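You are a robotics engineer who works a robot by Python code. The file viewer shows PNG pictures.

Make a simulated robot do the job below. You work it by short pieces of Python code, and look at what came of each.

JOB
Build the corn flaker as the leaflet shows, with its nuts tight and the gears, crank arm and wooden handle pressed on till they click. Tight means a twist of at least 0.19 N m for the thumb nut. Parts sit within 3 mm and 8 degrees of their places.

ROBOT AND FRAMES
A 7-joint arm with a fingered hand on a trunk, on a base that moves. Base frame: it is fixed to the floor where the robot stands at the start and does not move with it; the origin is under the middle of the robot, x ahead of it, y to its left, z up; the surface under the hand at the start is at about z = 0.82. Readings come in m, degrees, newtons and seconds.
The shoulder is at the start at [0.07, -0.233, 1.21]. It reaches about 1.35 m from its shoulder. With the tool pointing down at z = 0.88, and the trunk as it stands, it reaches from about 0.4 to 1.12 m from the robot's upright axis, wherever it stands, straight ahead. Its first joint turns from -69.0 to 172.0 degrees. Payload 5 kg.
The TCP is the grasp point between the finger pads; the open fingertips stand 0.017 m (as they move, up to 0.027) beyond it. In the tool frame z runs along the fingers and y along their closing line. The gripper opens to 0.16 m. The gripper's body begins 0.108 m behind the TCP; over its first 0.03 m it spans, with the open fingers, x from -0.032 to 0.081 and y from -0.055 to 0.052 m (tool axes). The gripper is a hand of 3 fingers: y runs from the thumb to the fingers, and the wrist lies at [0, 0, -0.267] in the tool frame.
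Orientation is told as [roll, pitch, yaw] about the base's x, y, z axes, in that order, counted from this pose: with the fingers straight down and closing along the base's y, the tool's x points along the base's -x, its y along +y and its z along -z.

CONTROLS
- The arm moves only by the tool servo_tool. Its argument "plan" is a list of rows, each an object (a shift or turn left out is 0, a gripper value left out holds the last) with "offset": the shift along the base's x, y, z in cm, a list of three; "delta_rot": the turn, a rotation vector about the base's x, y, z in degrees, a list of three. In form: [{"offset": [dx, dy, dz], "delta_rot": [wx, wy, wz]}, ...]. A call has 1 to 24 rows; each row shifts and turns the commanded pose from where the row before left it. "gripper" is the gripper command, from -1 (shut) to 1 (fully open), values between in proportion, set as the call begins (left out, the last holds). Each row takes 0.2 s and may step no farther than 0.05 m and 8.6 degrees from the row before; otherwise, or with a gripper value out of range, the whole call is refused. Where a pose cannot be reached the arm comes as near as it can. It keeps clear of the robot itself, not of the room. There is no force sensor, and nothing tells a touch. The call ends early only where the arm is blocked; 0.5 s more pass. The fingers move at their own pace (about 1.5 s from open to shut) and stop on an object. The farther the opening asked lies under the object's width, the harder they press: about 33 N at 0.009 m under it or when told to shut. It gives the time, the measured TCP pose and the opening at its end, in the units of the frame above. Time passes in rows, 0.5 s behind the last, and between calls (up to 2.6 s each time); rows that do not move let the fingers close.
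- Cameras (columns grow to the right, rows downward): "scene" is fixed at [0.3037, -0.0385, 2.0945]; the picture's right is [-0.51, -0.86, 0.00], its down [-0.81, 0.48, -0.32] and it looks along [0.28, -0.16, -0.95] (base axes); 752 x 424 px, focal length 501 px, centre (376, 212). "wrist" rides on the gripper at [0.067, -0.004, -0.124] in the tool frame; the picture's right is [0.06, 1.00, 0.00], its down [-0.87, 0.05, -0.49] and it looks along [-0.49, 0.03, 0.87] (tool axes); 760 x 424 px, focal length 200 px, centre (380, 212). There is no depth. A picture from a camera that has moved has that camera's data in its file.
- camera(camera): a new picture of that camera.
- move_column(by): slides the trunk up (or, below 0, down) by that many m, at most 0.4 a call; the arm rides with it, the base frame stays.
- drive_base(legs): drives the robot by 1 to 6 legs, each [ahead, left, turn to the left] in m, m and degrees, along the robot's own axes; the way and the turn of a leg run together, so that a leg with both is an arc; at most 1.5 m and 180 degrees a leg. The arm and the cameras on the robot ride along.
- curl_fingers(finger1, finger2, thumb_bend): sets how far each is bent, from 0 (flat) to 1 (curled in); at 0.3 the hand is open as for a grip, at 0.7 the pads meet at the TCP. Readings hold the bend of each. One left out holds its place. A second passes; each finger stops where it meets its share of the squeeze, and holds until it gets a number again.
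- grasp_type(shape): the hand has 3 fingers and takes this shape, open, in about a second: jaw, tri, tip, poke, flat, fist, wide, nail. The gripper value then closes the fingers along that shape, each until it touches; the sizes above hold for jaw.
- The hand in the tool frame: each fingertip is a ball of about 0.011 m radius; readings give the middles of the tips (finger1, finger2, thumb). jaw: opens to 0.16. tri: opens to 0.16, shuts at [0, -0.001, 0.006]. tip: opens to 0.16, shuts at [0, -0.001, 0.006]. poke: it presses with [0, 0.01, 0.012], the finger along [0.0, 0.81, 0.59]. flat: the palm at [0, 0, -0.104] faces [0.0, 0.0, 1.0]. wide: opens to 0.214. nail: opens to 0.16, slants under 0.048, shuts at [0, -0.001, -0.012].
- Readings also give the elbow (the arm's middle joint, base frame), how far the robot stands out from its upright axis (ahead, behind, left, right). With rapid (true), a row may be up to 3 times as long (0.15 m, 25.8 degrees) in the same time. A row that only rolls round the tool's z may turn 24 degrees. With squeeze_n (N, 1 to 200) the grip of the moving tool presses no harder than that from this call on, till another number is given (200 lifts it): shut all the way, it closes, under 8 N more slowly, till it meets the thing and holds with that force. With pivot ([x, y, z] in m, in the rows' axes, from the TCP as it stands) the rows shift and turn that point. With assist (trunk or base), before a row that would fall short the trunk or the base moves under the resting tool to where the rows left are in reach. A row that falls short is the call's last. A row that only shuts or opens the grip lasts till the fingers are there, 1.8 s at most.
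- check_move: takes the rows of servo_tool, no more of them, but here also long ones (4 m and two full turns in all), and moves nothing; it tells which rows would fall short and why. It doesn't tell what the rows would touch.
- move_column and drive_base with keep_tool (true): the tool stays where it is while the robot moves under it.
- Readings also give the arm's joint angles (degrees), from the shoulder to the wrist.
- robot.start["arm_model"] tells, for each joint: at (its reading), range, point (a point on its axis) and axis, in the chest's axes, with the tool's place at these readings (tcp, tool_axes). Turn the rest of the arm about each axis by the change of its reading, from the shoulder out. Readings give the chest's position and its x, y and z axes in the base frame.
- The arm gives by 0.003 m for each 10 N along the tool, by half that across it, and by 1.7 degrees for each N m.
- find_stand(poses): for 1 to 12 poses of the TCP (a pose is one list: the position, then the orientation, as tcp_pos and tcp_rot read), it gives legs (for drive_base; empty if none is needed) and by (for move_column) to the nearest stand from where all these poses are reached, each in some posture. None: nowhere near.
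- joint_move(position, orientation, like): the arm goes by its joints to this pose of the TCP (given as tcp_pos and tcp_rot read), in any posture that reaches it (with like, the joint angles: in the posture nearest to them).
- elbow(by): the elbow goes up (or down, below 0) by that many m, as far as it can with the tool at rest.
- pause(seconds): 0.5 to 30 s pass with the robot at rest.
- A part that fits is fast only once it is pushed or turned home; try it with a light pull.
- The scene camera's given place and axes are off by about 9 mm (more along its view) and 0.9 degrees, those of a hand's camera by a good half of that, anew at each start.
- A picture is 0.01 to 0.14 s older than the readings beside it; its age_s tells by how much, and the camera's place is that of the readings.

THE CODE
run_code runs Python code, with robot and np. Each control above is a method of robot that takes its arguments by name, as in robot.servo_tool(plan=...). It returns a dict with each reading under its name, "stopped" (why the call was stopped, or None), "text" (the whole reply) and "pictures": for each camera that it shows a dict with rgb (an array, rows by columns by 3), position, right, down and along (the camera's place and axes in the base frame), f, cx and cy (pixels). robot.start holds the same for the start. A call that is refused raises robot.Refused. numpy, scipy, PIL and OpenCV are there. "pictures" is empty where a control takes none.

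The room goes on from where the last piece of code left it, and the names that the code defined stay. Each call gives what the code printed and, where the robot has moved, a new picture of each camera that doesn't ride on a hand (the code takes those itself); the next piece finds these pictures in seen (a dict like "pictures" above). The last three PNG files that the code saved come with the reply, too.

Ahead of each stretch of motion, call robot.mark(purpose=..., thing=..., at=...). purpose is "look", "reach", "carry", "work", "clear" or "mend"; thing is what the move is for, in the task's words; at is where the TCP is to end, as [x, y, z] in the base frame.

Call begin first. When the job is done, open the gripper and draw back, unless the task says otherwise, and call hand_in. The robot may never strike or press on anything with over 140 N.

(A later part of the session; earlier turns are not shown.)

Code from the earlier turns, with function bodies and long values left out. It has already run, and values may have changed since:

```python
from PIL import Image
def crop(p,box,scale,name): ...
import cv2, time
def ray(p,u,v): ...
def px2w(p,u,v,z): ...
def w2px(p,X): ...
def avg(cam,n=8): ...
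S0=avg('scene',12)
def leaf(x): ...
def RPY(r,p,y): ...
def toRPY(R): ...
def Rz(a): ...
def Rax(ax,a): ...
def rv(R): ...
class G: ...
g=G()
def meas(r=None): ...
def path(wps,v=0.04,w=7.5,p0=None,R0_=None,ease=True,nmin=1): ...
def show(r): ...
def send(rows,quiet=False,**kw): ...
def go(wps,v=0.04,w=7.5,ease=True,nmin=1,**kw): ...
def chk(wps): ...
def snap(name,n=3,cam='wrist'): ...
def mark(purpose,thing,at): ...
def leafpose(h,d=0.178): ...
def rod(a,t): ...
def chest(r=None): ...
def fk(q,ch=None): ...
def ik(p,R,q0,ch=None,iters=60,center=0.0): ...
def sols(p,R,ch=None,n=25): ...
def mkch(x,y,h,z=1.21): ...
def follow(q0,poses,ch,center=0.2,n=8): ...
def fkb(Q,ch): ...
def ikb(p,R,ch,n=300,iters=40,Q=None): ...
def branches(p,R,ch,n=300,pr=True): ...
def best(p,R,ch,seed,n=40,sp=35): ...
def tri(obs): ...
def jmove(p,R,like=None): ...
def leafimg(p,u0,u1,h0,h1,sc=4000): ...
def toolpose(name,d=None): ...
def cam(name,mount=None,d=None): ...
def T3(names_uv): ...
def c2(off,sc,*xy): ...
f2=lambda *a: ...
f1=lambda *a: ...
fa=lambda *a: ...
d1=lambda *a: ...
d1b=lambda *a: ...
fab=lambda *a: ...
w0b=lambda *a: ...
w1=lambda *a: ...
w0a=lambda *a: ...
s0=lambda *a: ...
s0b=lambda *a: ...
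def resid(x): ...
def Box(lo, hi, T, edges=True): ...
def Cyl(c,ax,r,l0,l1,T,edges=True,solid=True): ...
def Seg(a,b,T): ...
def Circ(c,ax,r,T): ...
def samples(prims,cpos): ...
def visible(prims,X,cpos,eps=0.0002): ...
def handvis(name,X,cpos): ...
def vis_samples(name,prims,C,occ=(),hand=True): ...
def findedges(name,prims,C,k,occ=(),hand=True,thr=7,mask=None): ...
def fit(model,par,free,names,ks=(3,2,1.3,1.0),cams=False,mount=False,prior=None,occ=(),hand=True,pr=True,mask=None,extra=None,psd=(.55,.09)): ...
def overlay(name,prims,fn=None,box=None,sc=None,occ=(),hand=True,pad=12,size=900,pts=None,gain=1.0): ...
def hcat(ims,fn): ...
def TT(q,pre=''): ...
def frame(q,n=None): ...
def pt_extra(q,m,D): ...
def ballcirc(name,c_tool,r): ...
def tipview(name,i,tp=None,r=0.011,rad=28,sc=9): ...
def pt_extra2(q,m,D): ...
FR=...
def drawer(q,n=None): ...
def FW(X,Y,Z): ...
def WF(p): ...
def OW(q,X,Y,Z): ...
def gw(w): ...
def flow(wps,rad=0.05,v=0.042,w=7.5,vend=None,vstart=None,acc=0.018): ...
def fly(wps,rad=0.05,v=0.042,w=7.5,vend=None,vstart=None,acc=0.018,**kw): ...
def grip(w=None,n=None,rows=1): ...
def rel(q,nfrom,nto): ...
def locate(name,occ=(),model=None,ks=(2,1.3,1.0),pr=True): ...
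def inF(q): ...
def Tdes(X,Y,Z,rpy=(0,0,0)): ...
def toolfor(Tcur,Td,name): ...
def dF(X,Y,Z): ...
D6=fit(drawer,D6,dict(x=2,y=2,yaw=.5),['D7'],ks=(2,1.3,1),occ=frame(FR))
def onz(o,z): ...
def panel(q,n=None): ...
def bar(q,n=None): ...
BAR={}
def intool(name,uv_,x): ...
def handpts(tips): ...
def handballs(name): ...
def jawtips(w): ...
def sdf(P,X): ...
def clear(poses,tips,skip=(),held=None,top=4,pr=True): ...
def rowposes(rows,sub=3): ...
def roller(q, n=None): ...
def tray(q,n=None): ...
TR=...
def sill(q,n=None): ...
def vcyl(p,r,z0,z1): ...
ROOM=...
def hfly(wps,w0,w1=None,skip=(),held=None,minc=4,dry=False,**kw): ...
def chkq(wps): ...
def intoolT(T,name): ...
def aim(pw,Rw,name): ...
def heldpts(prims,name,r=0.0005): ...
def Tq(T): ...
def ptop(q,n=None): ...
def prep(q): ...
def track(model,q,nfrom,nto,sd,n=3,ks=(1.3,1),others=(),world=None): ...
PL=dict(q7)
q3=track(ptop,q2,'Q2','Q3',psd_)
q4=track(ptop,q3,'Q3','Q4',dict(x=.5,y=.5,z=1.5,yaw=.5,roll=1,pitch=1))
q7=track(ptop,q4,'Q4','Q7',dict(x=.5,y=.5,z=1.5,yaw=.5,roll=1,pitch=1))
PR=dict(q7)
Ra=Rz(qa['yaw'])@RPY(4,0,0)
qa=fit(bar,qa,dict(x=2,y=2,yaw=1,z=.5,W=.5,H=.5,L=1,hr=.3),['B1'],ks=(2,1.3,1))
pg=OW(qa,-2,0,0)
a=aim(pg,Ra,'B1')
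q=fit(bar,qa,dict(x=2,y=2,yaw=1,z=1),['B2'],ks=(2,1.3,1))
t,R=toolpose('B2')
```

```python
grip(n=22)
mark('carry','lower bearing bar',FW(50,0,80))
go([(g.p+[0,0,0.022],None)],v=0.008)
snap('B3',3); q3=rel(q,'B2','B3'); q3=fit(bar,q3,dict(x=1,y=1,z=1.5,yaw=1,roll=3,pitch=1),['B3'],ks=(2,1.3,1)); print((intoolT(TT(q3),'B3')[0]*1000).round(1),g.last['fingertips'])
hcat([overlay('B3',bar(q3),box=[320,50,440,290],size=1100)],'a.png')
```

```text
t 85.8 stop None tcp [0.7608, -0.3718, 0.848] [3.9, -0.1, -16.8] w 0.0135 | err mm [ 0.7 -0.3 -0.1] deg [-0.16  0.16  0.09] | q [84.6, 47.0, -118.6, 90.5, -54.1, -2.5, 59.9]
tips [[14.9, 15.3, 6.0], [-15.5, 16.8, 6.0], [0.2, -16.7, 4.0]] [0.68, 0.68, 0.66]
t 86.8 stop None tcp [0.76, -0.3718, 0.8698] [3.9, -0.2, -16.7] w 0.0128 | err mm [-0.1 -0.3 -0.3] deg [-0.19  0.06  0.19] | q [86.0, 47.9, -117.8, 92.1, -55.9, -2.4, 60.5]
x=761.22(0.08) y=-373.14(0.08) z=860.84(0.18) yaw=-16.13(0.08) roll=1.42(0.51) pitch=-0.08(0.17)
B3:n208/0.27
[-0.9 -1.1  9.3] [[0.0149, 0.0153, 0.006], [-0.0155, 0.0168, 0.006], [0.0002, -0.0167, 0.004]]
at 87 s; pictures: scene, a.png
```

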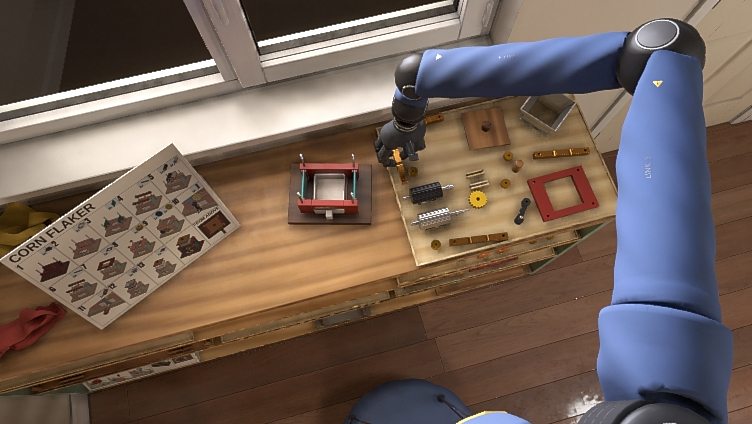

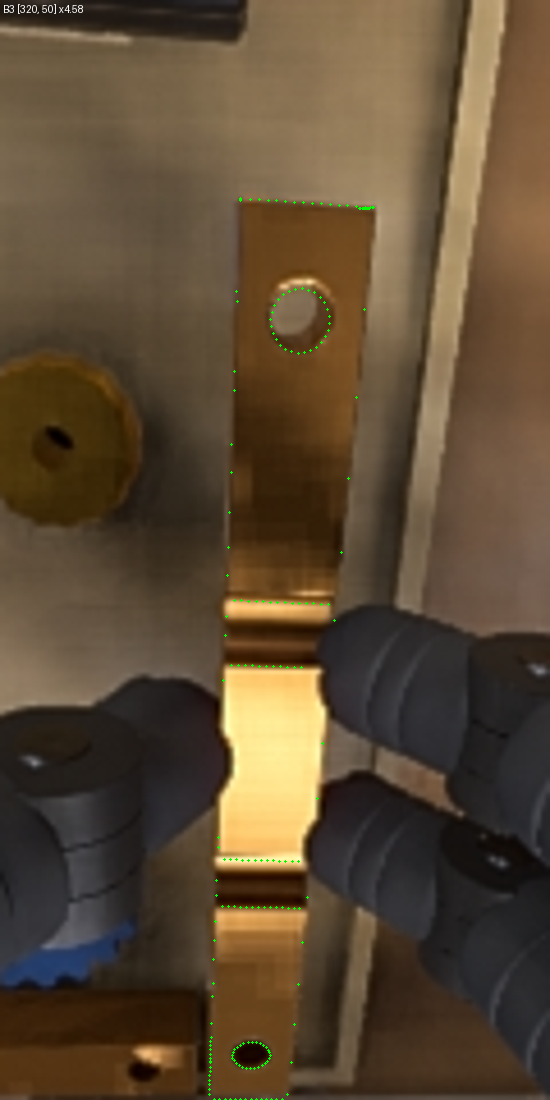

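```python
def visible(prims,X,cpos,eps=0.0002):
    vis=np.ones(len(X),bool)
    for P in prims:
        if P['k']=='s' or not P.get('solid',True): continue
        o=P['R'].T@(cpos-P['c']); d=(X-cpos)@P['R']; d[np.abs(d)<1e-12]=1e-12
        if P['k']=='b':
            h=P['h']-eps; t1=(-h-o)/d;t2=(h-o)/d; tn=np.minimum(t1,t2).max(1);tf=np.maximum(t1,t2).min(1)
        else:
            a=d[:,0]**2+d[:,1]**2;b=o[0]*d[:,0]+o[1]*d[:,1];c=o[0]**2+o[1]**2-(P['r']-eps)**2;D=b*b-a*c;sq=np.sqrt(np.maximum(D,0))
            t1=(-(P['l']-eps)-o[2])/d[:,2];t2=((P['l']-eps)-o[2])/d[:,2]
            tn=np.maximum((-b-sq)/a,np.minimum(t1,t2));tf=np.minimum((-b+sq)/a,np.maximum(t1,t2));tf[D<=0]=-1
        hit=(tn<tf)&(tn<1)&(tf>0)
        for hx,hy,hr in P.get('holes',()):
            a_=o+d*tn[:,None]; b_=o+d*np.minimum(tf,1)[:,None]; rr=hr/1000+0.00015
            hit&=~((np.hypot(a_[:,0]-hx/1000,a_[:,1]-hy/1000)<rr)&(np.hypot(b_[:,0]-hx/1000,b_[:,1]-hy/1000)<rr))
        vis&=~hit
    return vis
def bar(q,n=None):
    T=TT(q); L=q['L']/2;W=q['W']/2;H=q['H']/2
    P=[Box([-L,-W,-H],[L,W,H],T)]; P[0]['holes']=[(s*q['hs'],0,q['hr']) for s in (-1,1)]
    for s in (-1,1):
        P.append(Circ([s*q['hs'],0,H-0.5],2,q['hr'],T)); P.append(Circ([s*q['hs'],0,-H+0.5],2,q['hr'],T))
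        for t in (-1,1): P.append(Seg([s*q['ns']+t*q['nr'],-W,H],[s*q['ns']+t*q['nr'],W,H],T))
    return P
q3.update(L=151.6,W=15.7,H=16.7,hs=64.1,hr=3.5)
q3=fit(bar,q3,dict(x=1,y=1,z=1.5,yaw=1,roll=3,pitch=1,hr=.3,L=.5,W=.3),['B3'],ks=(1.3,1,.8))
del ROOM['barA']
p_,R_=toolfor(TT(q3),Tdes(50.07,0,129+8+8.35,(0,0,90)),'B3'); print(toRPY(R_))
hfly([(g.p+[-0.012,0,0.07],None),(g.p+[-0.015,0.03,0.145],Rz(15)@g.R),(p_+[0,0,0.025],R_),(p_,R_)],g.last['fingertips'],held=heldpts(bar(q3),'B3'),rad=[0.04,0.05,0.02,0],v=0.035,acc=0.012)
bsd=dict(x=.5,y=.5,z=0.7,yaw=.4,roll=1.5,pitch=0.5)
q4=track(bar,q3,'B3','B4',bsd,ks=(1.3,1,.8))
def brep(q):
    e=[WF(OW(q,s*q['hs'],0,0))+np.array([0,0,0]) for s in (-1,1)]; zz=TT(q)[1][:,2]; zz=zz*np.sign(zz[2]); zz=TT(FR)[1].T@zz
    print('pose',inF(q),'hole bottoms',[(x-zz*q['H']/2).round(2) for x in e])
brep(q4); print((intoolT(TT(q4),'B4')[0]*1000).round(1),g.dp['B4'].round(2))
hcat([overlay('B4',bar(q4)+frame(FR),box=[260,50,440,290],size=1100),overlay('B4',bar(q4)+frame(FR),box=[360,95,410,145],size=500,gain=1.5)],'a.png')
```

```text
x=760.73(0.11) y=-373.19(0.08) z=861.77(0.23) yaw=-16.19(0.07) roll=0.43(0.52) pitch=0.18(0.15) hr=3.58(0.07) L=152.11(0.22) W=15.62(0.14)
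B3:n219/0.25
[ 3.67057553 -0.38872576 58.15538926]
clear: [(np.float64(8.2), 'frame', np.int64(47), [65, -10, 16]), (np.float64(16.5), 'rollB', np.int64(0), [76, -9, 16]), (np.float64(17.3), 'barB', np.int64(0), [-77, -8, 17]), (np.float64(19.1), 'blue', np.int64(0), [-56, -9, 17])]
t 90.4 stop None tcp [0.8124, -0.1947, 0.9948] [3.9, -0.4, 58.3] w 0.0127 | err mm [-0.4  1.3 -0.7] deg [0.13 0.19 0.15] | q [98.0, 30.6, -121.7, 90.6, -61.9, 10.0, 1.5]
pose (array([ 48.13,  -0.27, 144.2 ]), array([ 0.5 ,  0.39, 90.1 ])) hole bottoms [array([ 48.17, -64.42, 136.29]), array([ 47.95,  63.77, 135.41])]
[-0.3 -1.5  8.5] [-1.31 -0.03 -0.17 -0.05 -0.02  0.04]
at 90 s; pictures: scene, a.png
```

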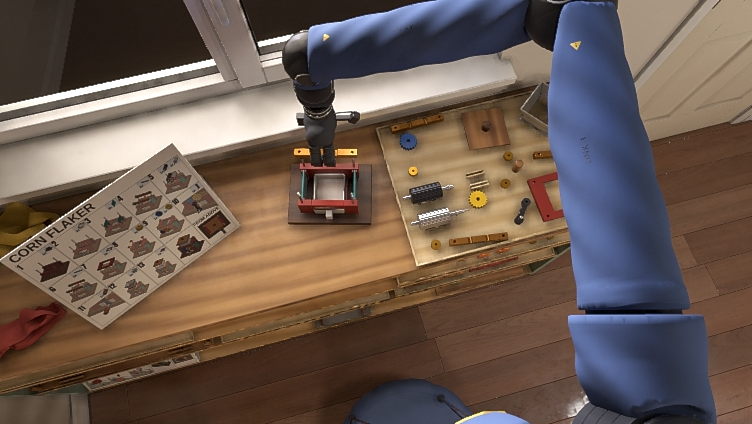

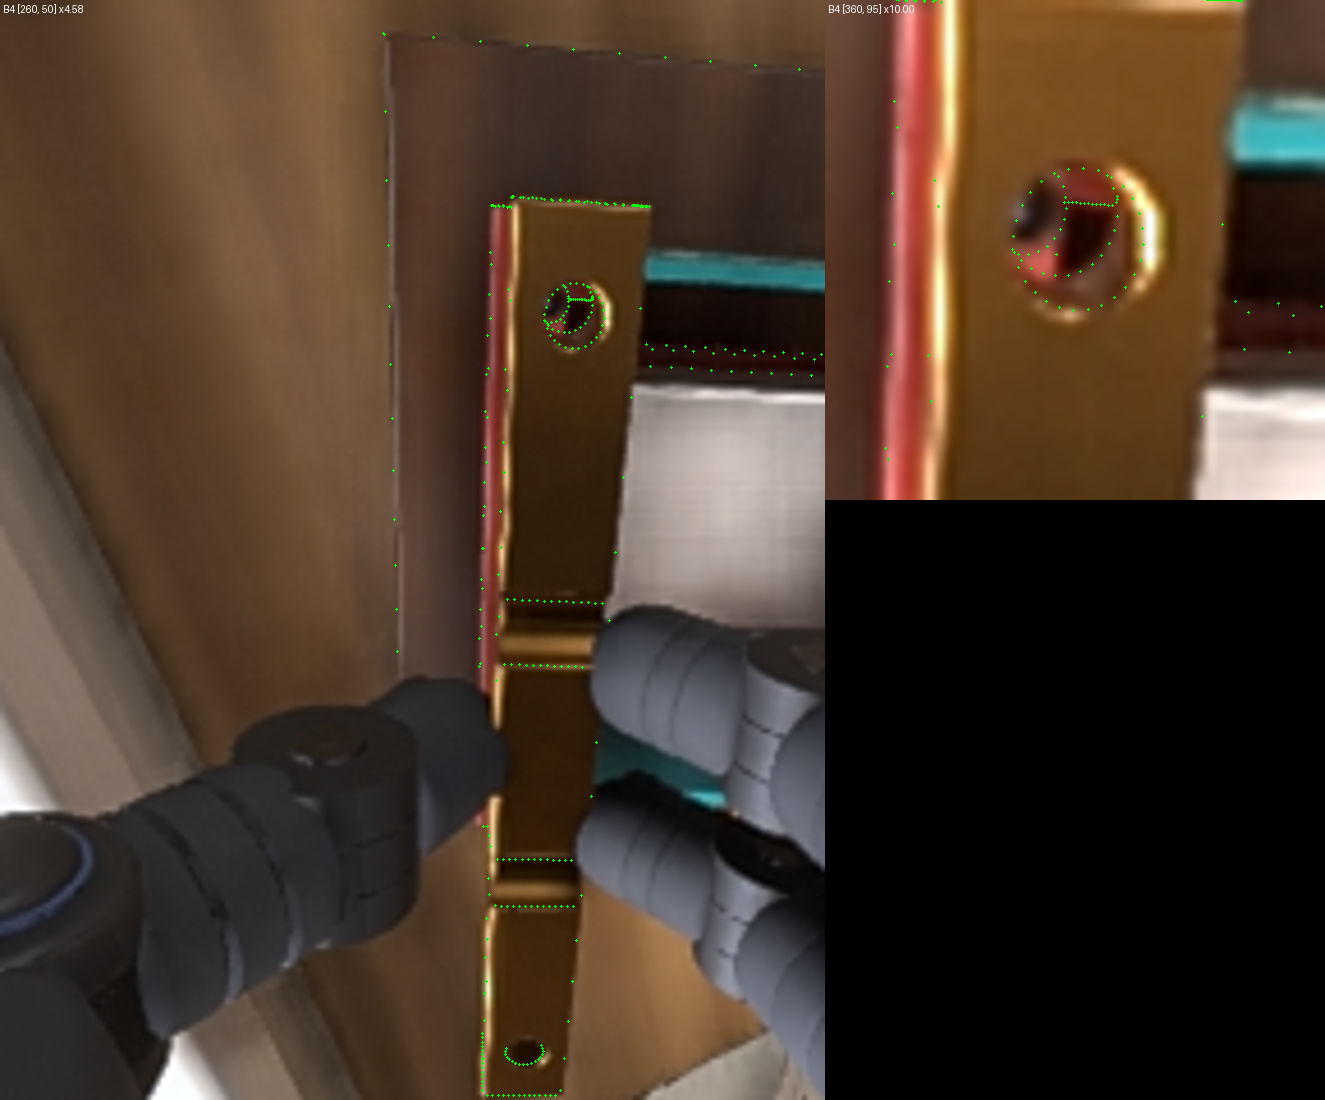

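```python
def verr(n): 
    t,R=toolpose(n); cp,cR=g.pics[n]['cmd']; return (TT(FR)[1].T@(t-cp)*1000).round(2),rv(R@cR.T).round(2)
go([toolfor(TT(q4),Tdes(50.07,0,129+3+8.35,(0,0,90)),'B4')],v=0.003)
q5=track(bar,q4,'B4','B5',bsd,ks=(1.3,1,.8)); brep(q5)
for n in ['D3','D4','D5','P4','P5','P6','P7','P8','Q2','Q3','Q4','Q7','B4','B5']: print(n,verr(n))
hcat([overlay('B5',bar(q5)+frame(FR),box=[360,95,410,145],size=500,gain=1.5),overlay('B5',bar(q5)+frame(FR),box=[350,250,400,300],size=500,gain=1.5)],'a.png')
```

```text
t 91.0 stop None tcp [0.8139, -0.1972, 0.9915] [3.4, -0.4, 58.3] w 0.0127 | err mm [-0.6 -0.4 -0.1] deg [-0.21  0.39  0.24] | q [97.8, 30.5, -121.8, 90.5, -61.6, 9.4, 1.4]
pose (array([ 50.75,  -0.24, 141.92]), array([ 0.64,  0.33, 89.93])) hole bottoms [array([ 50.58, -64.39, 133.95]), array([ 50.74,  63.81, 133.2 ])]
D3 (array([-1.04, -1.15, -0.99]), array([0.36, 0.2 , 0.22]))
D4 (array([-0.14, -0.44, -1.3 ]), array([0.12, 0.21, 0.2 ]))
D5 (array([ 0.27, -1.26, -0.48]), array([ 0.04, -0.13, -0.01]))
P4 (array([-1.32,  0.27,  1.42]), array([-0.02,  0.07,  0.18]))
P5 (array([-1.3 ,  0.74, -0.56]), array([-0.28,  0.1 ,  0.37]))
P6 (array([-0.77,  0.31,  0.1 ]), array([-0.25,  0.06,  0.37]))
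P7 (array([-0.94, -0.16,  0.46]), array([-0.22, -0.02,  0.3 ]))
P8 (array([-1.73, -1.9 ,  0.76]), array([ 0.07, -0.09, -0.08]))
Q2 (array([-0.51, -0.88, -0.22]), array([-0.01, -0.14, -0.25]))
Q3 (array([-1.88, -1.48, -1.17]), array([ 0.01, -0.33, -0.  ]))
Q4 (array([-0.94, -0.47,  0.21]), array([ 0.04, -0.41, -0.01]))
Q7 (array([-0.14, -0.79,  0.11]), array([ 0.05, -0.23,  0.01]))
B4 (array([-1.3 , -0.7 , -0.94]), array([0.13, 0.19, 0.26]))
B5 (array([-0.57, -0.89,  0.72]), array([-0.15,  0.42,  0.31]))
at 91 s; pictures: scene, a.png
```

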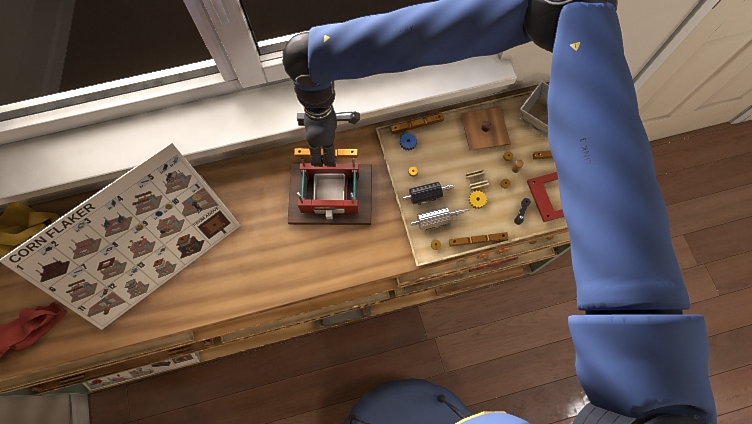

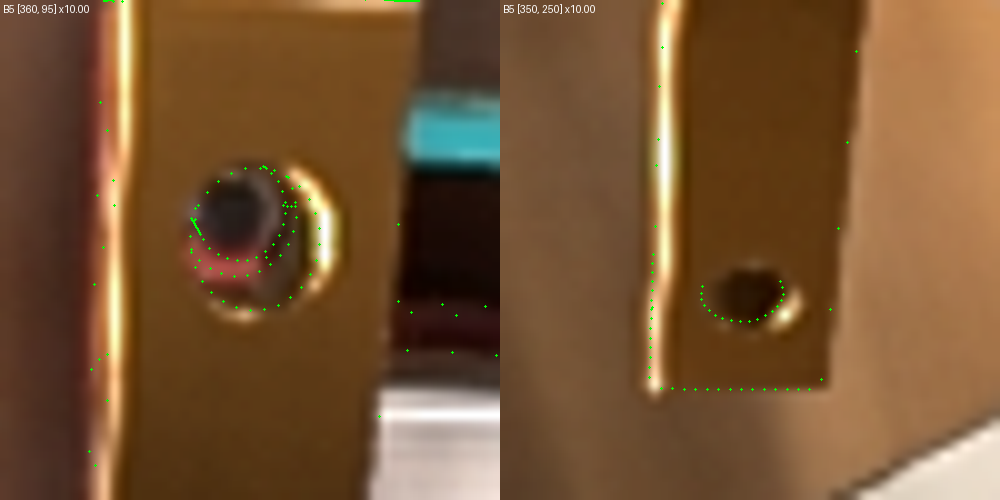

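```python
go([(g.p+dF(-0.3,0.25,-2),None),(g.p+dF(-0.3,0.25,-11),None)],v=0.003)
q6=track(bar,q5,'B5','B6',dict(x=.7,y=.7,z=2,yaw=.5,roll=2,pitch=1.5),ks=(2,1.3,.8)); brep(q6); print((intoolT(TT(q5),'B5')[0]*1000).round(1),(intoolT(TT(q6),'B6')[0]*1000).round(1),verr('B6'))
hcat([overlay('B6',bar(q6)+frame(FR),box=[330,80,430,300],size=800)],'a.png')
```

```text
t 92.2 stop None tcp [0.8133, -0.1973, 0.9797] [3.4, -0.4, 58.3] w 0.0127 | err mm [-1.  -0.9 -0.9] deg [-0.21  0.39  0.24] | q [96.9, 30.4, -121.9, 90.0, -61.2, 9.0, 1.1]
pose (array([ 51.12,  -0.98, 131.49]), array([ 0.15,  0.2 , 89.95])) hole bottoms [array([ 51.05, -65.11, 123.36]), array([ 51.15,  63.09, 122.91])]
[-0.3 -1.4  8.6] [-0.2 -1.5  8.7] (array([ 0.07, -1.87,  1.37]), array([-0.17,  0.33,  0.33]))
at 92 s; pictures: scene, a.png
```

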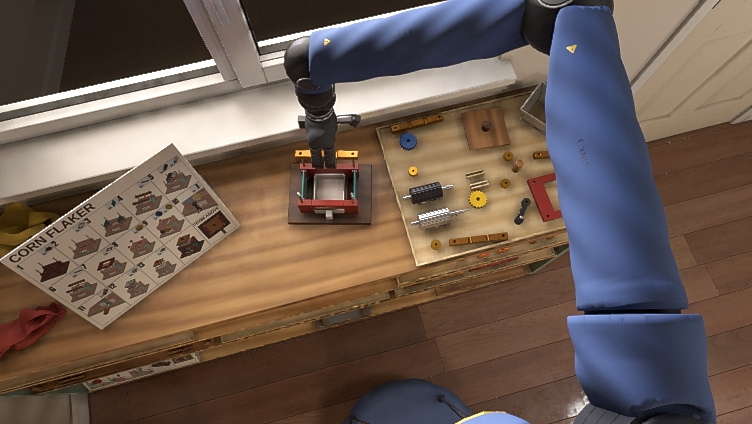

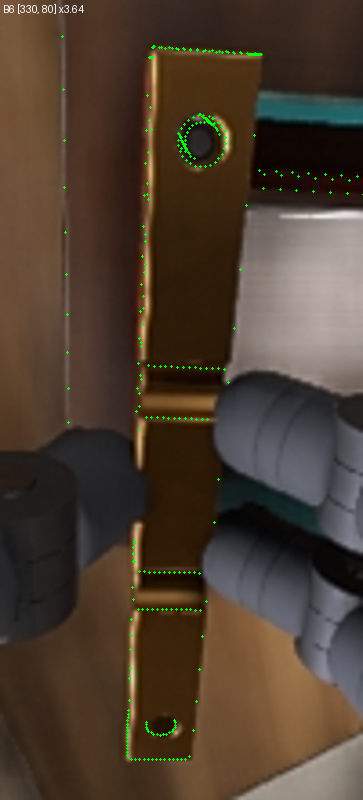

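```python
rows,_,_=path([(g.p+dF(-0.4,0.4,-12),None),(g.p+dF(-0.4,0.4,-62),None)],v=[0.008,0.011]); clear(rowposes(rows),jawtips(0.026))
send(rows)
q7=track(bar,q6,'B6','B7',dict(x=.7,y=.7,z=2,yaw=.5,roll=2,pitch=1.5),ks=(2,1.3,.8)); brep(q7); print((intoolT(TT(q7),'B7')[0]*1000).round(1),verr('B7'))
hcat([overlay('B7',bar(q7)+frame(FR),box=[300,80,480,300],size=800)],'a.png')
```

```text
clear: [(np.float64(7.9), 'frame', np.int64(23), [0, -25, 5]), (np.float64(8.9), 'sill', np.int64(19), [0, -58, -54]), (np.float64(29.0), 'drawer', np.int64(23), [15, 24, 6]), (np.float64(38.4), 'pL', np.int64(23), [-15, 24, 6])]
t 94.2 stop None tcp [0.815, -0.1972, 0.9211] [3.0, -1.1, 58.2] w 0.0127 | err mm [ 0.8 -1.4  2.5] deg [ 0.17 -0.32  0.14] | q [93.1, 29.1, -123.5, 87.0, -57.2, 6.9, 0.2]
pose (array([52.25,  0.6 , 72.27]), array([-0.2 ,  0.36, 89.77])) hole bottoms [array([ 52.03, -63.55,  64.33]), array([52.53, 64.64, 63.52])]
[-0.2 -1.6  8. ] (array([ 1.4 , -0.68,  3.48]), array([-0.02, -0.01,  0.1 ]))
at 94 s; pictures: scene, a.png
```

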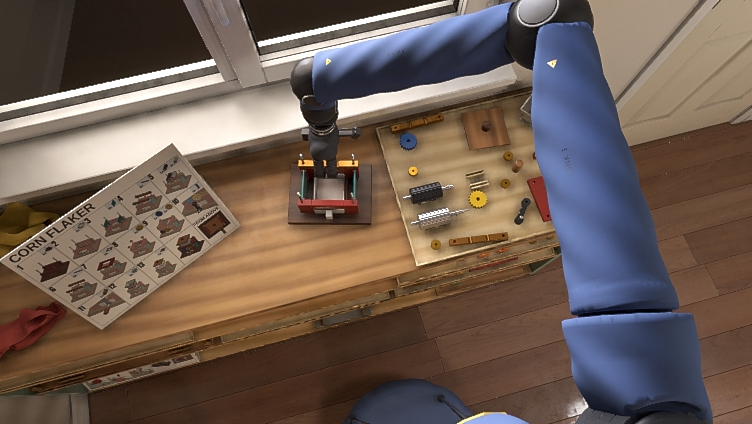

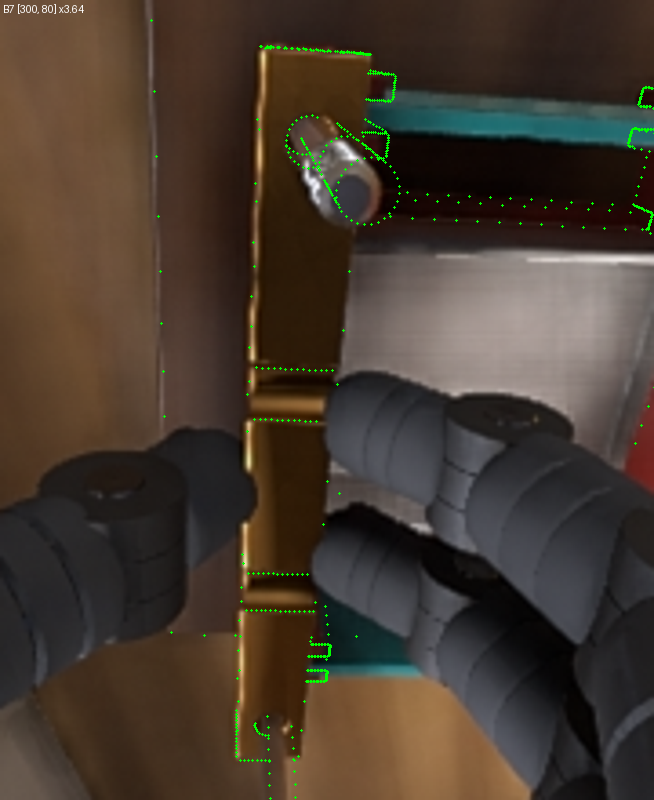

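```python
S3=snap('S3',4,'scene')
def shift(a,b,box):
    A_=cv2.cvtColor(a,cv2.COLOR_RGB2GRAY).astype(np.float32)[box[1]:box[3],box[0]:box[2]]; B_=cv2.cvtColor(b,cv2.COLOR_RGB2GRAY).astype(np.float32)[box[1]:box[3],box[0]:box[2]]
    M=np.eye(2,3,dtype=np.float32); cc,M=cv2.findTransformECC(A_,B_,M,cv2.MOTION_TRANSLATION,(3,100,1e-6),None,1); return round(cc,3),M[:,2].round(3)
for b in ([283,205,303,230],[358,205,378,230],[362,158,376,180]): print(shift(S0['rgb'],S3['rgb'],b))
def world():
    P=frame(FR)+drawer(D6)+ptop(PL)+ptop(PR)
    for k in g.placed: P=P+ROOM[k]
    return P
g.placed=[]
for d0 in ([0,0,0,0,0,0],[-1.3,0.8,0,0,0,0],[-1.3,0.8,-1.5,0,0,0]):
    g.dp['B7']=np.array(d0,float); q7=rel(q6,'B6','B7'); locate('B7',occ=bar(q7),model=world(),ks=(4,3,2,1.3,1)); print(verr('B7'))
q7=rel(q6,'B6','B7'); q7=fit(bar,q7,dict(x=.7,y=.7,z=2,yaw=.5,roll=2,pitch=1.5),['B7'],ks=(2,1.3,.8),occ=world()); brep(q7)
hcat([overlay('B7',bar(q7)+world(),box=[300,40,600,300],size=1200)],'a.png')
```

```text
(0.999, array([-0.023, -0.024], dtype=float32))
(0.9, array([-0.413, -0.123], dtype=float32))
(0.973, array([ 0.052, -0.104], dtype=float32))
d=0.00(1.00)
B7:n944/0.38
   B7 [-1.82  0.18  0.67  0.   -0.04  0.09]
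(array([-0.36, -0.8 ,  3.4 ]), array([ 0.17, -0.35,  0.26]))
d=0.00(1.00)
B7:n938/0.36
   B7 [-1.82  0.18  0.66  0.   -0.04  0.09]
(array([-0.36, -0.8 ,  3.39]), array([ 0.17, -0.34,  0.26]))
d=0.00(1.00)
B7:n939/0.36
   B7 [-1.83  0.19  0.63  0.   -0.03  0.09]
(array([-0.37, -0.8 ,  3.37]), array([ 0.17, -0.33,  0.26]))
x=814.64(0.06) y=-196.64(0.06) z=913.95(0.17) yaw=58.75(0.07) roll=-0.62(0.43) pitch=0.09(0.24)
B7:n177/0.19
pose (array([50.49,  0.52, 72.15]), array([-0.62,  0.09, 89.89])) hole bottoms [array([ 50.46, -63.6 ,  63.9 ]), array([50.7 , 64.6 , 63.71])]
at 94 s; pictures: a.png
```

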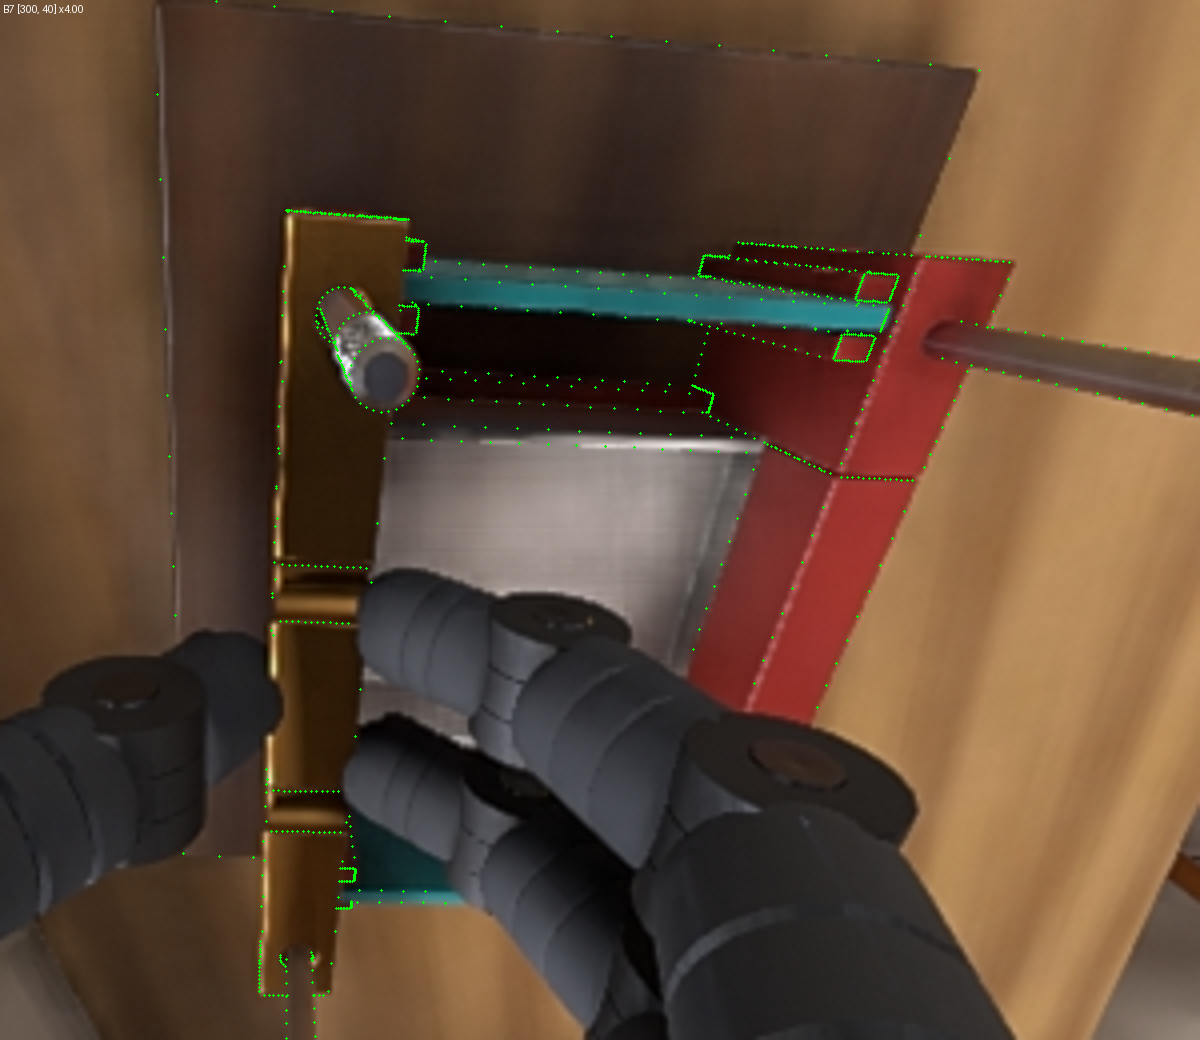

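```python
mark('clear','lower bearing bar',g.p+[0,0,0.1])
send([{'offset':[0,0,0.15]}],gripper=gw(0.025),quiet=True)
LB=dict(q7); LB.update(Tq(Tdes(50.07,0,61.16+8.35,(0,0,90)))); ROOM['LB']=bar(LB); g.placed=['LB']
qc=BAR['C']; Rc=Rz(qc['yaw'])@RPY(4,0,0); pg=OW(qc,0,0,0); pg[2]=0.8485
hfly([(FW(42,0,135),None),(FW(-20,-5,165),None)],0.025,skip=['LB'],minc=3,rad=0.04)
snap('B8',3); locate('B8',model=frame(FR)+drawer(D6)+ptop(PL)+ptop(PR),occ=ROOM['LB'],ks=(4,2,1.3,1))
q8=fit(bar,LB,dict(x=1,y=1,z=2,yaw=.5,H=1,W=.5,L=1),['B8'],ks=(2,1.3,.8),occ=frame(FR)); brep(q8)
hcat([overlay('B8',bar(q8)+frame(FR),box=[200,40,500,300],size=1100)],'a.png')
```

```text
clear: [(np.float64(10.0), 'sill', np.int64(0), [0, -58, -54]), (np.float64(11.9), 'frame', np.int64(0), [0, -24, 5]), (np.float64(36.7), 'drawer', np.int64(0), [15, 23, 6]), (np.float64(40.9), 'pL', np.int64(0), [-15, 23, 6])]
t 96.4 stop None tcp [0.7503, -0.1646, 1.0065] [3.2, -0.7, 58.2] w 0.0255 | err mm [-1.2  0.3 -0.3] deg [-0.06  0.06  0.14] | q [99.4, 32.0, -120.4, 100.9, -62.4, 5.9, 9.3]
d=0.00(1.00)
B8:n1380/0.35
   B8 [-0.66 -0.43 -0.28  0.08 -0.1  -0.  ]
x=814.44(0.26) y=-196.13(0.13) z=913.49(0.68) yaw=58.70(0.15) H=17.38(0.74) W=15.62(0.19) L=154.12(0.45)
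B8:n142/0.17
pose (array([50.06,  0.85, 71.7 ]), array([ 0.  ,  0.  , 89.84])) hole bottoms [array([ 49.88, -63.25,  63.01]), array([50.24, 64.95, 63.01])]
at 96 s; pictures: scene, a.png
```

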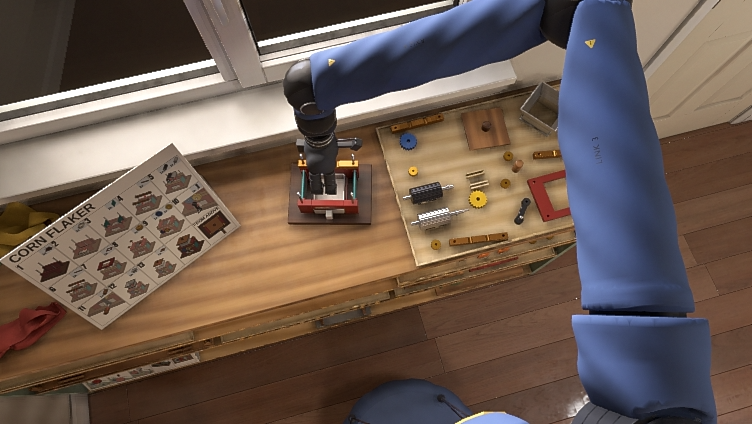

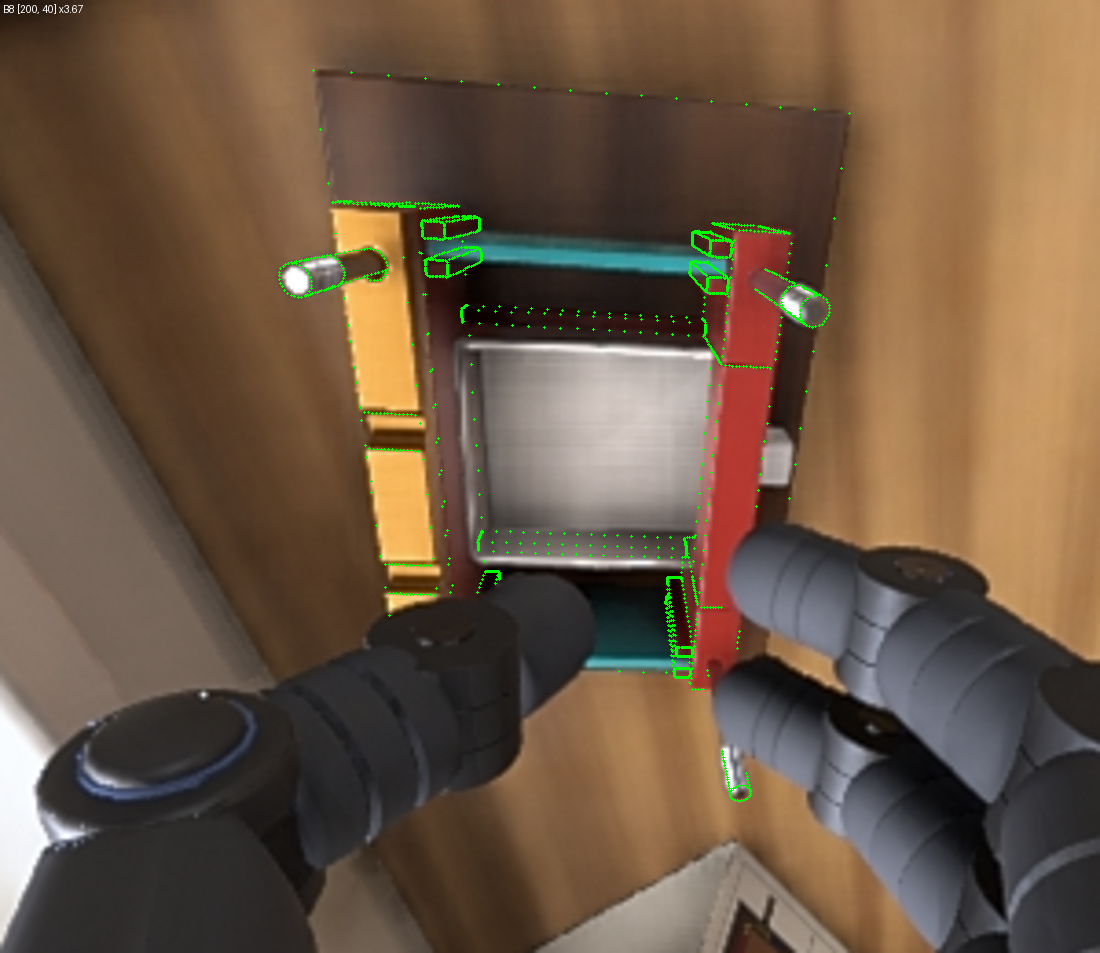

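```python
P8=g.pics['B8']; im=np.clip((P8['rgb']/255.)**0.7*255*1.1,0,255).astype(np.uint8)
crop(im,(280,85,345,215),8,'a.png')
C=cam('B8')
for Z in (58,61.2,63,78,80): print(Z,[((w2px(C,FW(42.2,Y,Z))-[280,85])*8).round(0) for Y in (-75.6,-40,0)])
crop(np.clip((g.pics['F1']['rgb']/255.)**0.7*255*1.1,0,255).astype(np.uint8),(225,115,315,195),11,'b.png')
```

```text
58 [array([275.,  95.]), array([303., 403.]), array([330., 693.])]
61.2 [array([269.,  95.]), array([298., 408.]), array([325., 700.])]
63 [array([265.,  95.]), array([295., 410.]), array([323., 705.])]
78 [array([233.,  97.]), array([268., 432.]), array([300., 743.])]
80 [array([228.,  97.]), array([264., 436.]), array([296., 748.])]
at 96 s; pictures: a.png, b.png
```

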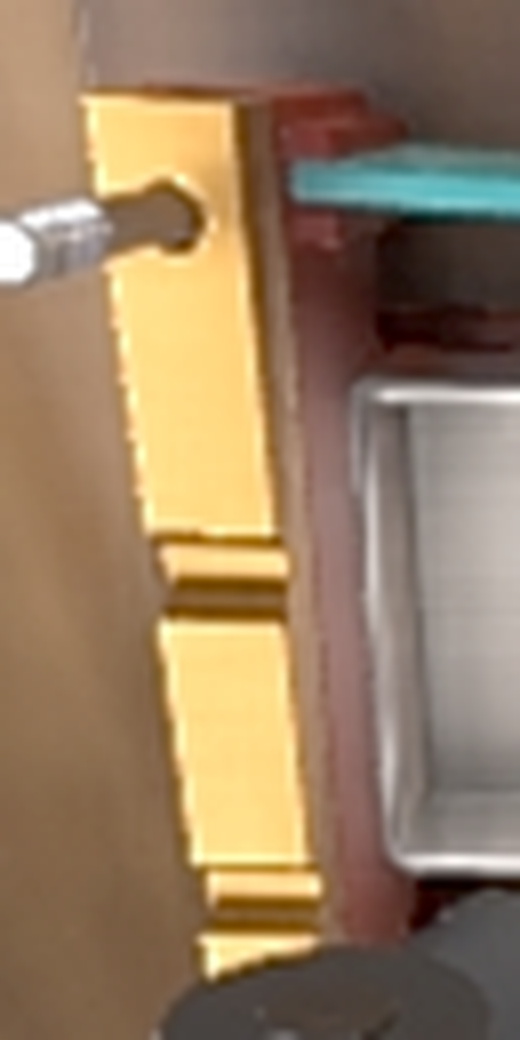

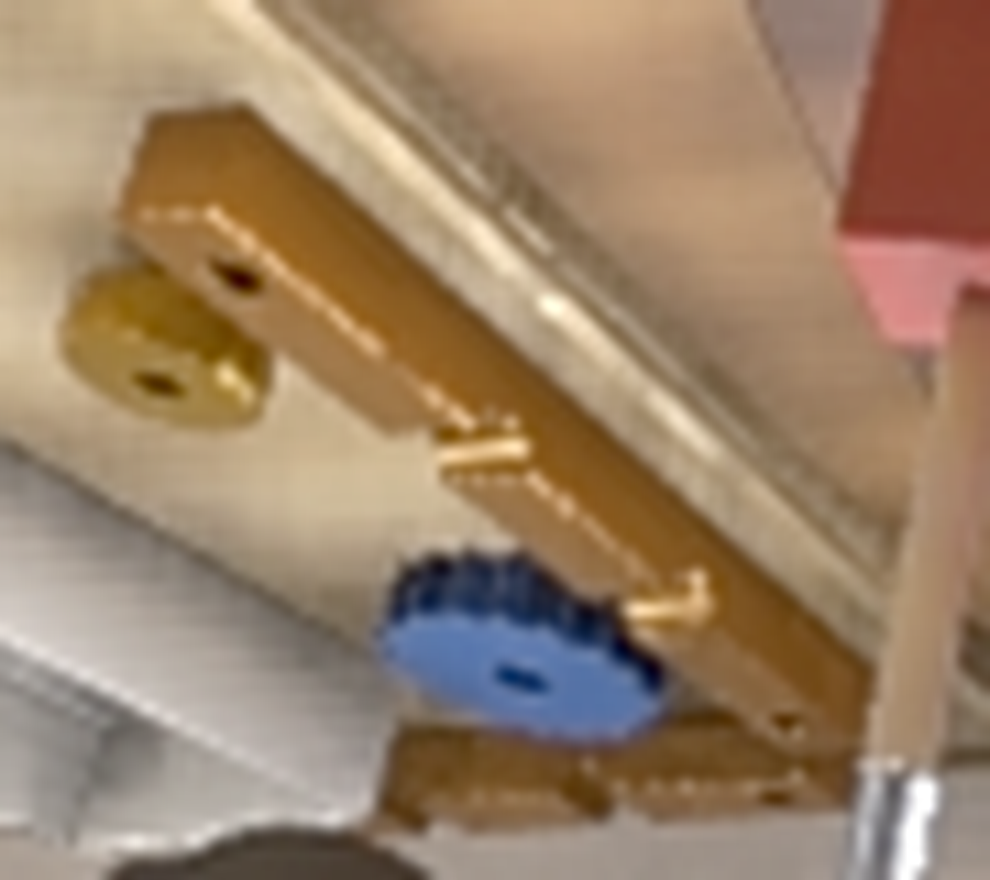

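```python
mark('reach','lower bearing bar',pg)
hfly([(FW(-110,-60,165),None),(pg+[0,0,0.075],Rc),(pg+[0,0,0.028],Rc)],0.025,rad=0.05)
snap('C1',3)
qc.update(L=152,W=15.7,H=16.7,hr=3.5,z=838.3,ns=23,nr=5)
qc=fit(bar,qc,dict(x=2,y=2,yaw=1,z=.7),['C1'],ks=(4,2,1.3,1))
hcat([overlay('C1',bar(qc)+tray(TR),box=[280,20,480,300],size=900)],'a.png')
print([(TT(TR)[1].T@(OW(qc,s,7.85,0)-TT(TR)[0])*1000).round(1) for s in (-15,15)])
```

```text
clear: [(np.float64(17.9), 'barC', np.int64(41), [0, -24, 5]), (np.float64(21.2), 'frame', np.int64(7), [0, -24, 5]), (np.float64(27.2), 'rim', np.int64(41), [15, 23, 6]), (np.float64(29.0), 'trayfloor', np.int64(41), [0, -24, 5])]
t 99.7 stop None tcp [0.4623, -0.4391, 0.8758] [4.0, 0.2, 66.5] w 0.0255 | err mm [-0.6 -0.7 -0.7] deg [-0.18  0.08  0.03] | q [84.5, 70.2, -122.3, 122.2, -59.7, -17.2, -19.4]
x=462.98(0.08) y=-438.07(0.08) yaw=66.52(0.09) z=838.40(0.24)
C1:n240/0.37
[array([-188. ,  102. ,    8.4]), array([-184. ,  131.7,    8.4])]
at 100 s; pictures: scene, a.png
```

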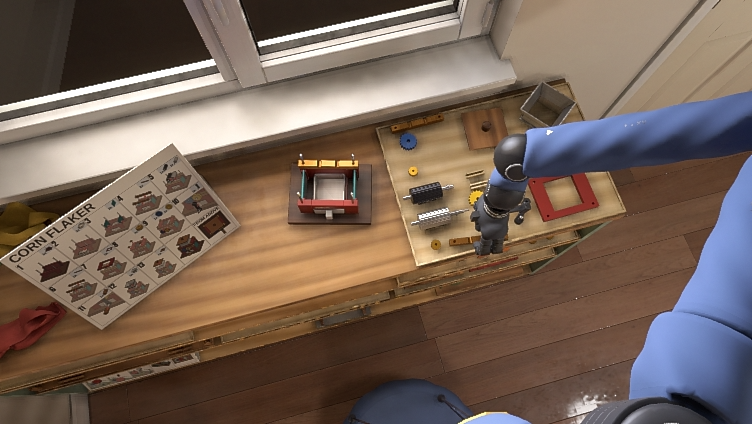

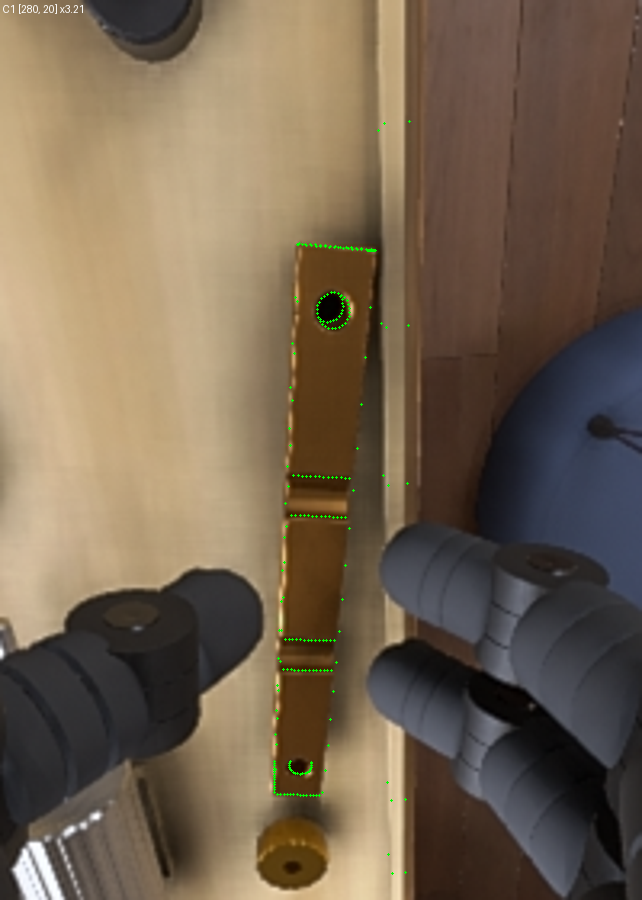

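```python
pg=OW(qc,1,0,0); pg[2]=0.8486
a=aim(pg,Rc,'C1')
go([(a[0]+[0,0,0.014],a[1]),a],v=[0.008,0.005],gripper=gw(0.0195))
snap('C2',2); q=fit(bar,qc,dict(x=2,y=2,yaw=1,z=1),['C2'],ks=(2,1.3,1)); tp=intoolT(TT(q),'C2')[0]*1000; print(tp.round(1),g.last['fingertips'])
assert tp[2]<11.6
grip(n=22)
mark('carry','lower bearing bar',FW(-50,0,80))
go([(g.p+[0,0,0.022],None)],v=0.008)
snap('C3',3); q3=rel(q,'C2','C3'); q3=fit(bar,q3,dict(x=1,y=1,z=1.5,yaw=1,roll=3,pitch=1),['C3'],ks=(2,1.3,1)); print((intoolT(TT(q3),'C3')[0]*1000).round(1),g.last['fingertips'])
hcat([overlay('C3',bar(q3),box=[320,50,440,300],size=900)],'a.png')
```

```text
t 101.1 stop None tcp [0.4627, -0.4359, 0.8495] [4.1, 0.3, 66.6] w 0.0192 | err mm [-1.1  0.4  0.3] deg [-0.4   0.29  0.22] | q [81.9, 68.6, -122.4, 120.1, -57.3, -18.0, -20.4]
x=462.39(0.06) y=-437.50(0.06) yaw=66.57(0.06) z=838.36(0.15)
C2:n211/0.24
[ 1.6 -1.3 11.6] [[0.0153, 0.0193, 0.0059], [-0.015, 0.0197, 0.0073], [0.0, -0.0224, 0.0047]]
t 102.0 stop None tcp [0.463, -0.436, 0.8485] [4.0, 0.2, 66.7] w 0.0112 | err mm [-0.8  0.3 -0.7] deg [-0.35  0.16  0.32] | q [81.7, 68.6, -122.4, 120.0, -57.0, -18.2, -20.5]
tips [[13.7, 16.1, 6.4], [-14.4, 16.6, 4.9], [0.2, -17.3, 5.2]] [0.67, 0.67, 0.67]
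t 103.3 stop None tcp [0.4635, -0.4361, 0.871] [4.0, 0.1, 66.7] w 0.0115 | err mm [-0.3  0.2 -0.2] deg [-0.26  0.12  0.32] | q [83.3, 69.8, -121.4, 121.8, -59.5, -17.5, -19.5]
x=462.52(0.07) y=-438.30(0.07) z=860.33(0.19) yaw=66.08(0.08) roll=0.36(0.45) pitch=-1.66(0.26)
C3:n187/0.29
[ 1.8 -0.4 10.9] [[0.0137, 0.0161, 0.0064], [-0.0144, 0.0166, 0.0049], [0.0, -0.0171, 0.0044]]
at 103 s; pictures: scene, a.png
```

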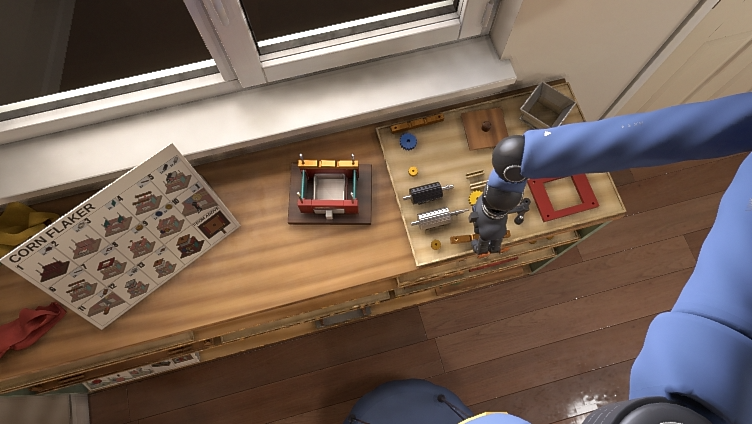

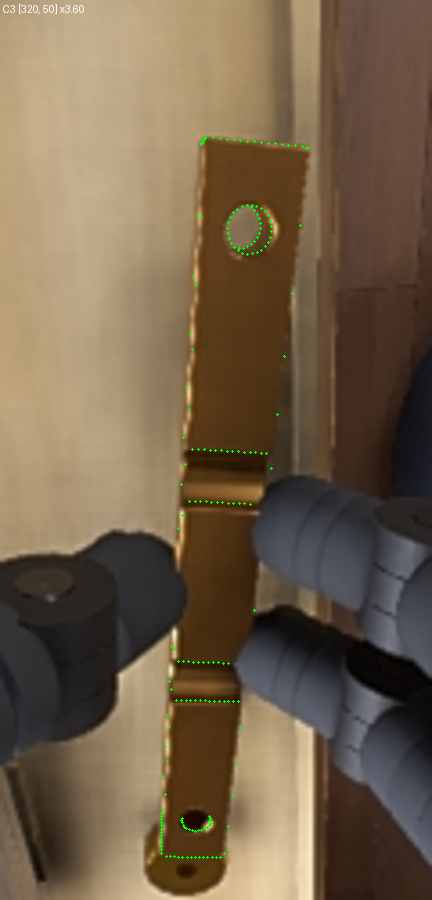

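```python
r=robot.pause(seconds=2); g.last=r; show(r)
snap('C3b',3); q3b=rel(q3,'C3','C3b'); q3b=fit(bar,q3b,dict(x=1,y=1,z=1.5,yaw=1,roll=3,pitch=1),['C3b'],ks=(2,1.3,1)); print((intoolT(TT(q3b),'C3b')[0]*1000).round(1),g.last['fingertips'])
for b in ([385,85,410,125],[360,265,390,290]): print(shift(g.pics['C3']['rgb'],g.pics['C3b']['rgb'],b))
hcat([Image.fromarray(np.clip(g.pics[n]['rgb'][165:260,340:430]*1.6,0,255).astype(np.uint8)).resize((630,665),Image.BICUBIC) for n in ('B3','C3b')],'a.png')
```

```text
t 105.3 stop None tcp [0.4642, -0.4367, 0.8702] [4.0, 0.1, 66.7] w 0.0115 | err mm [ 0.4 -0.4 -1. ] deg [-0.26  0.12  0.32] | q [83.3, 69.9, -121.4, 121.8, -59.6, -17.5, -19.5]
x=462.88(0.08) y=-438.69(0.07) z=860.46(0.19) yaw=66.22(0.08) roll=0.47(0.46) pitch=-2.03(0.28)
C3b:n188/0.30
[ 1.8 -0.2 10.9] [[0.0137, 0.0161, 0.0064], [-0.0144, 0.0166, 0.0049], [0.0, -0.0171, 0.0044]]
(0.996, array([0.029, 0.018], dtype=float32))
(0.997, array([ 0.061, -0.016], dtype=float32))
at 105 s; pictures: scene, a.png
```

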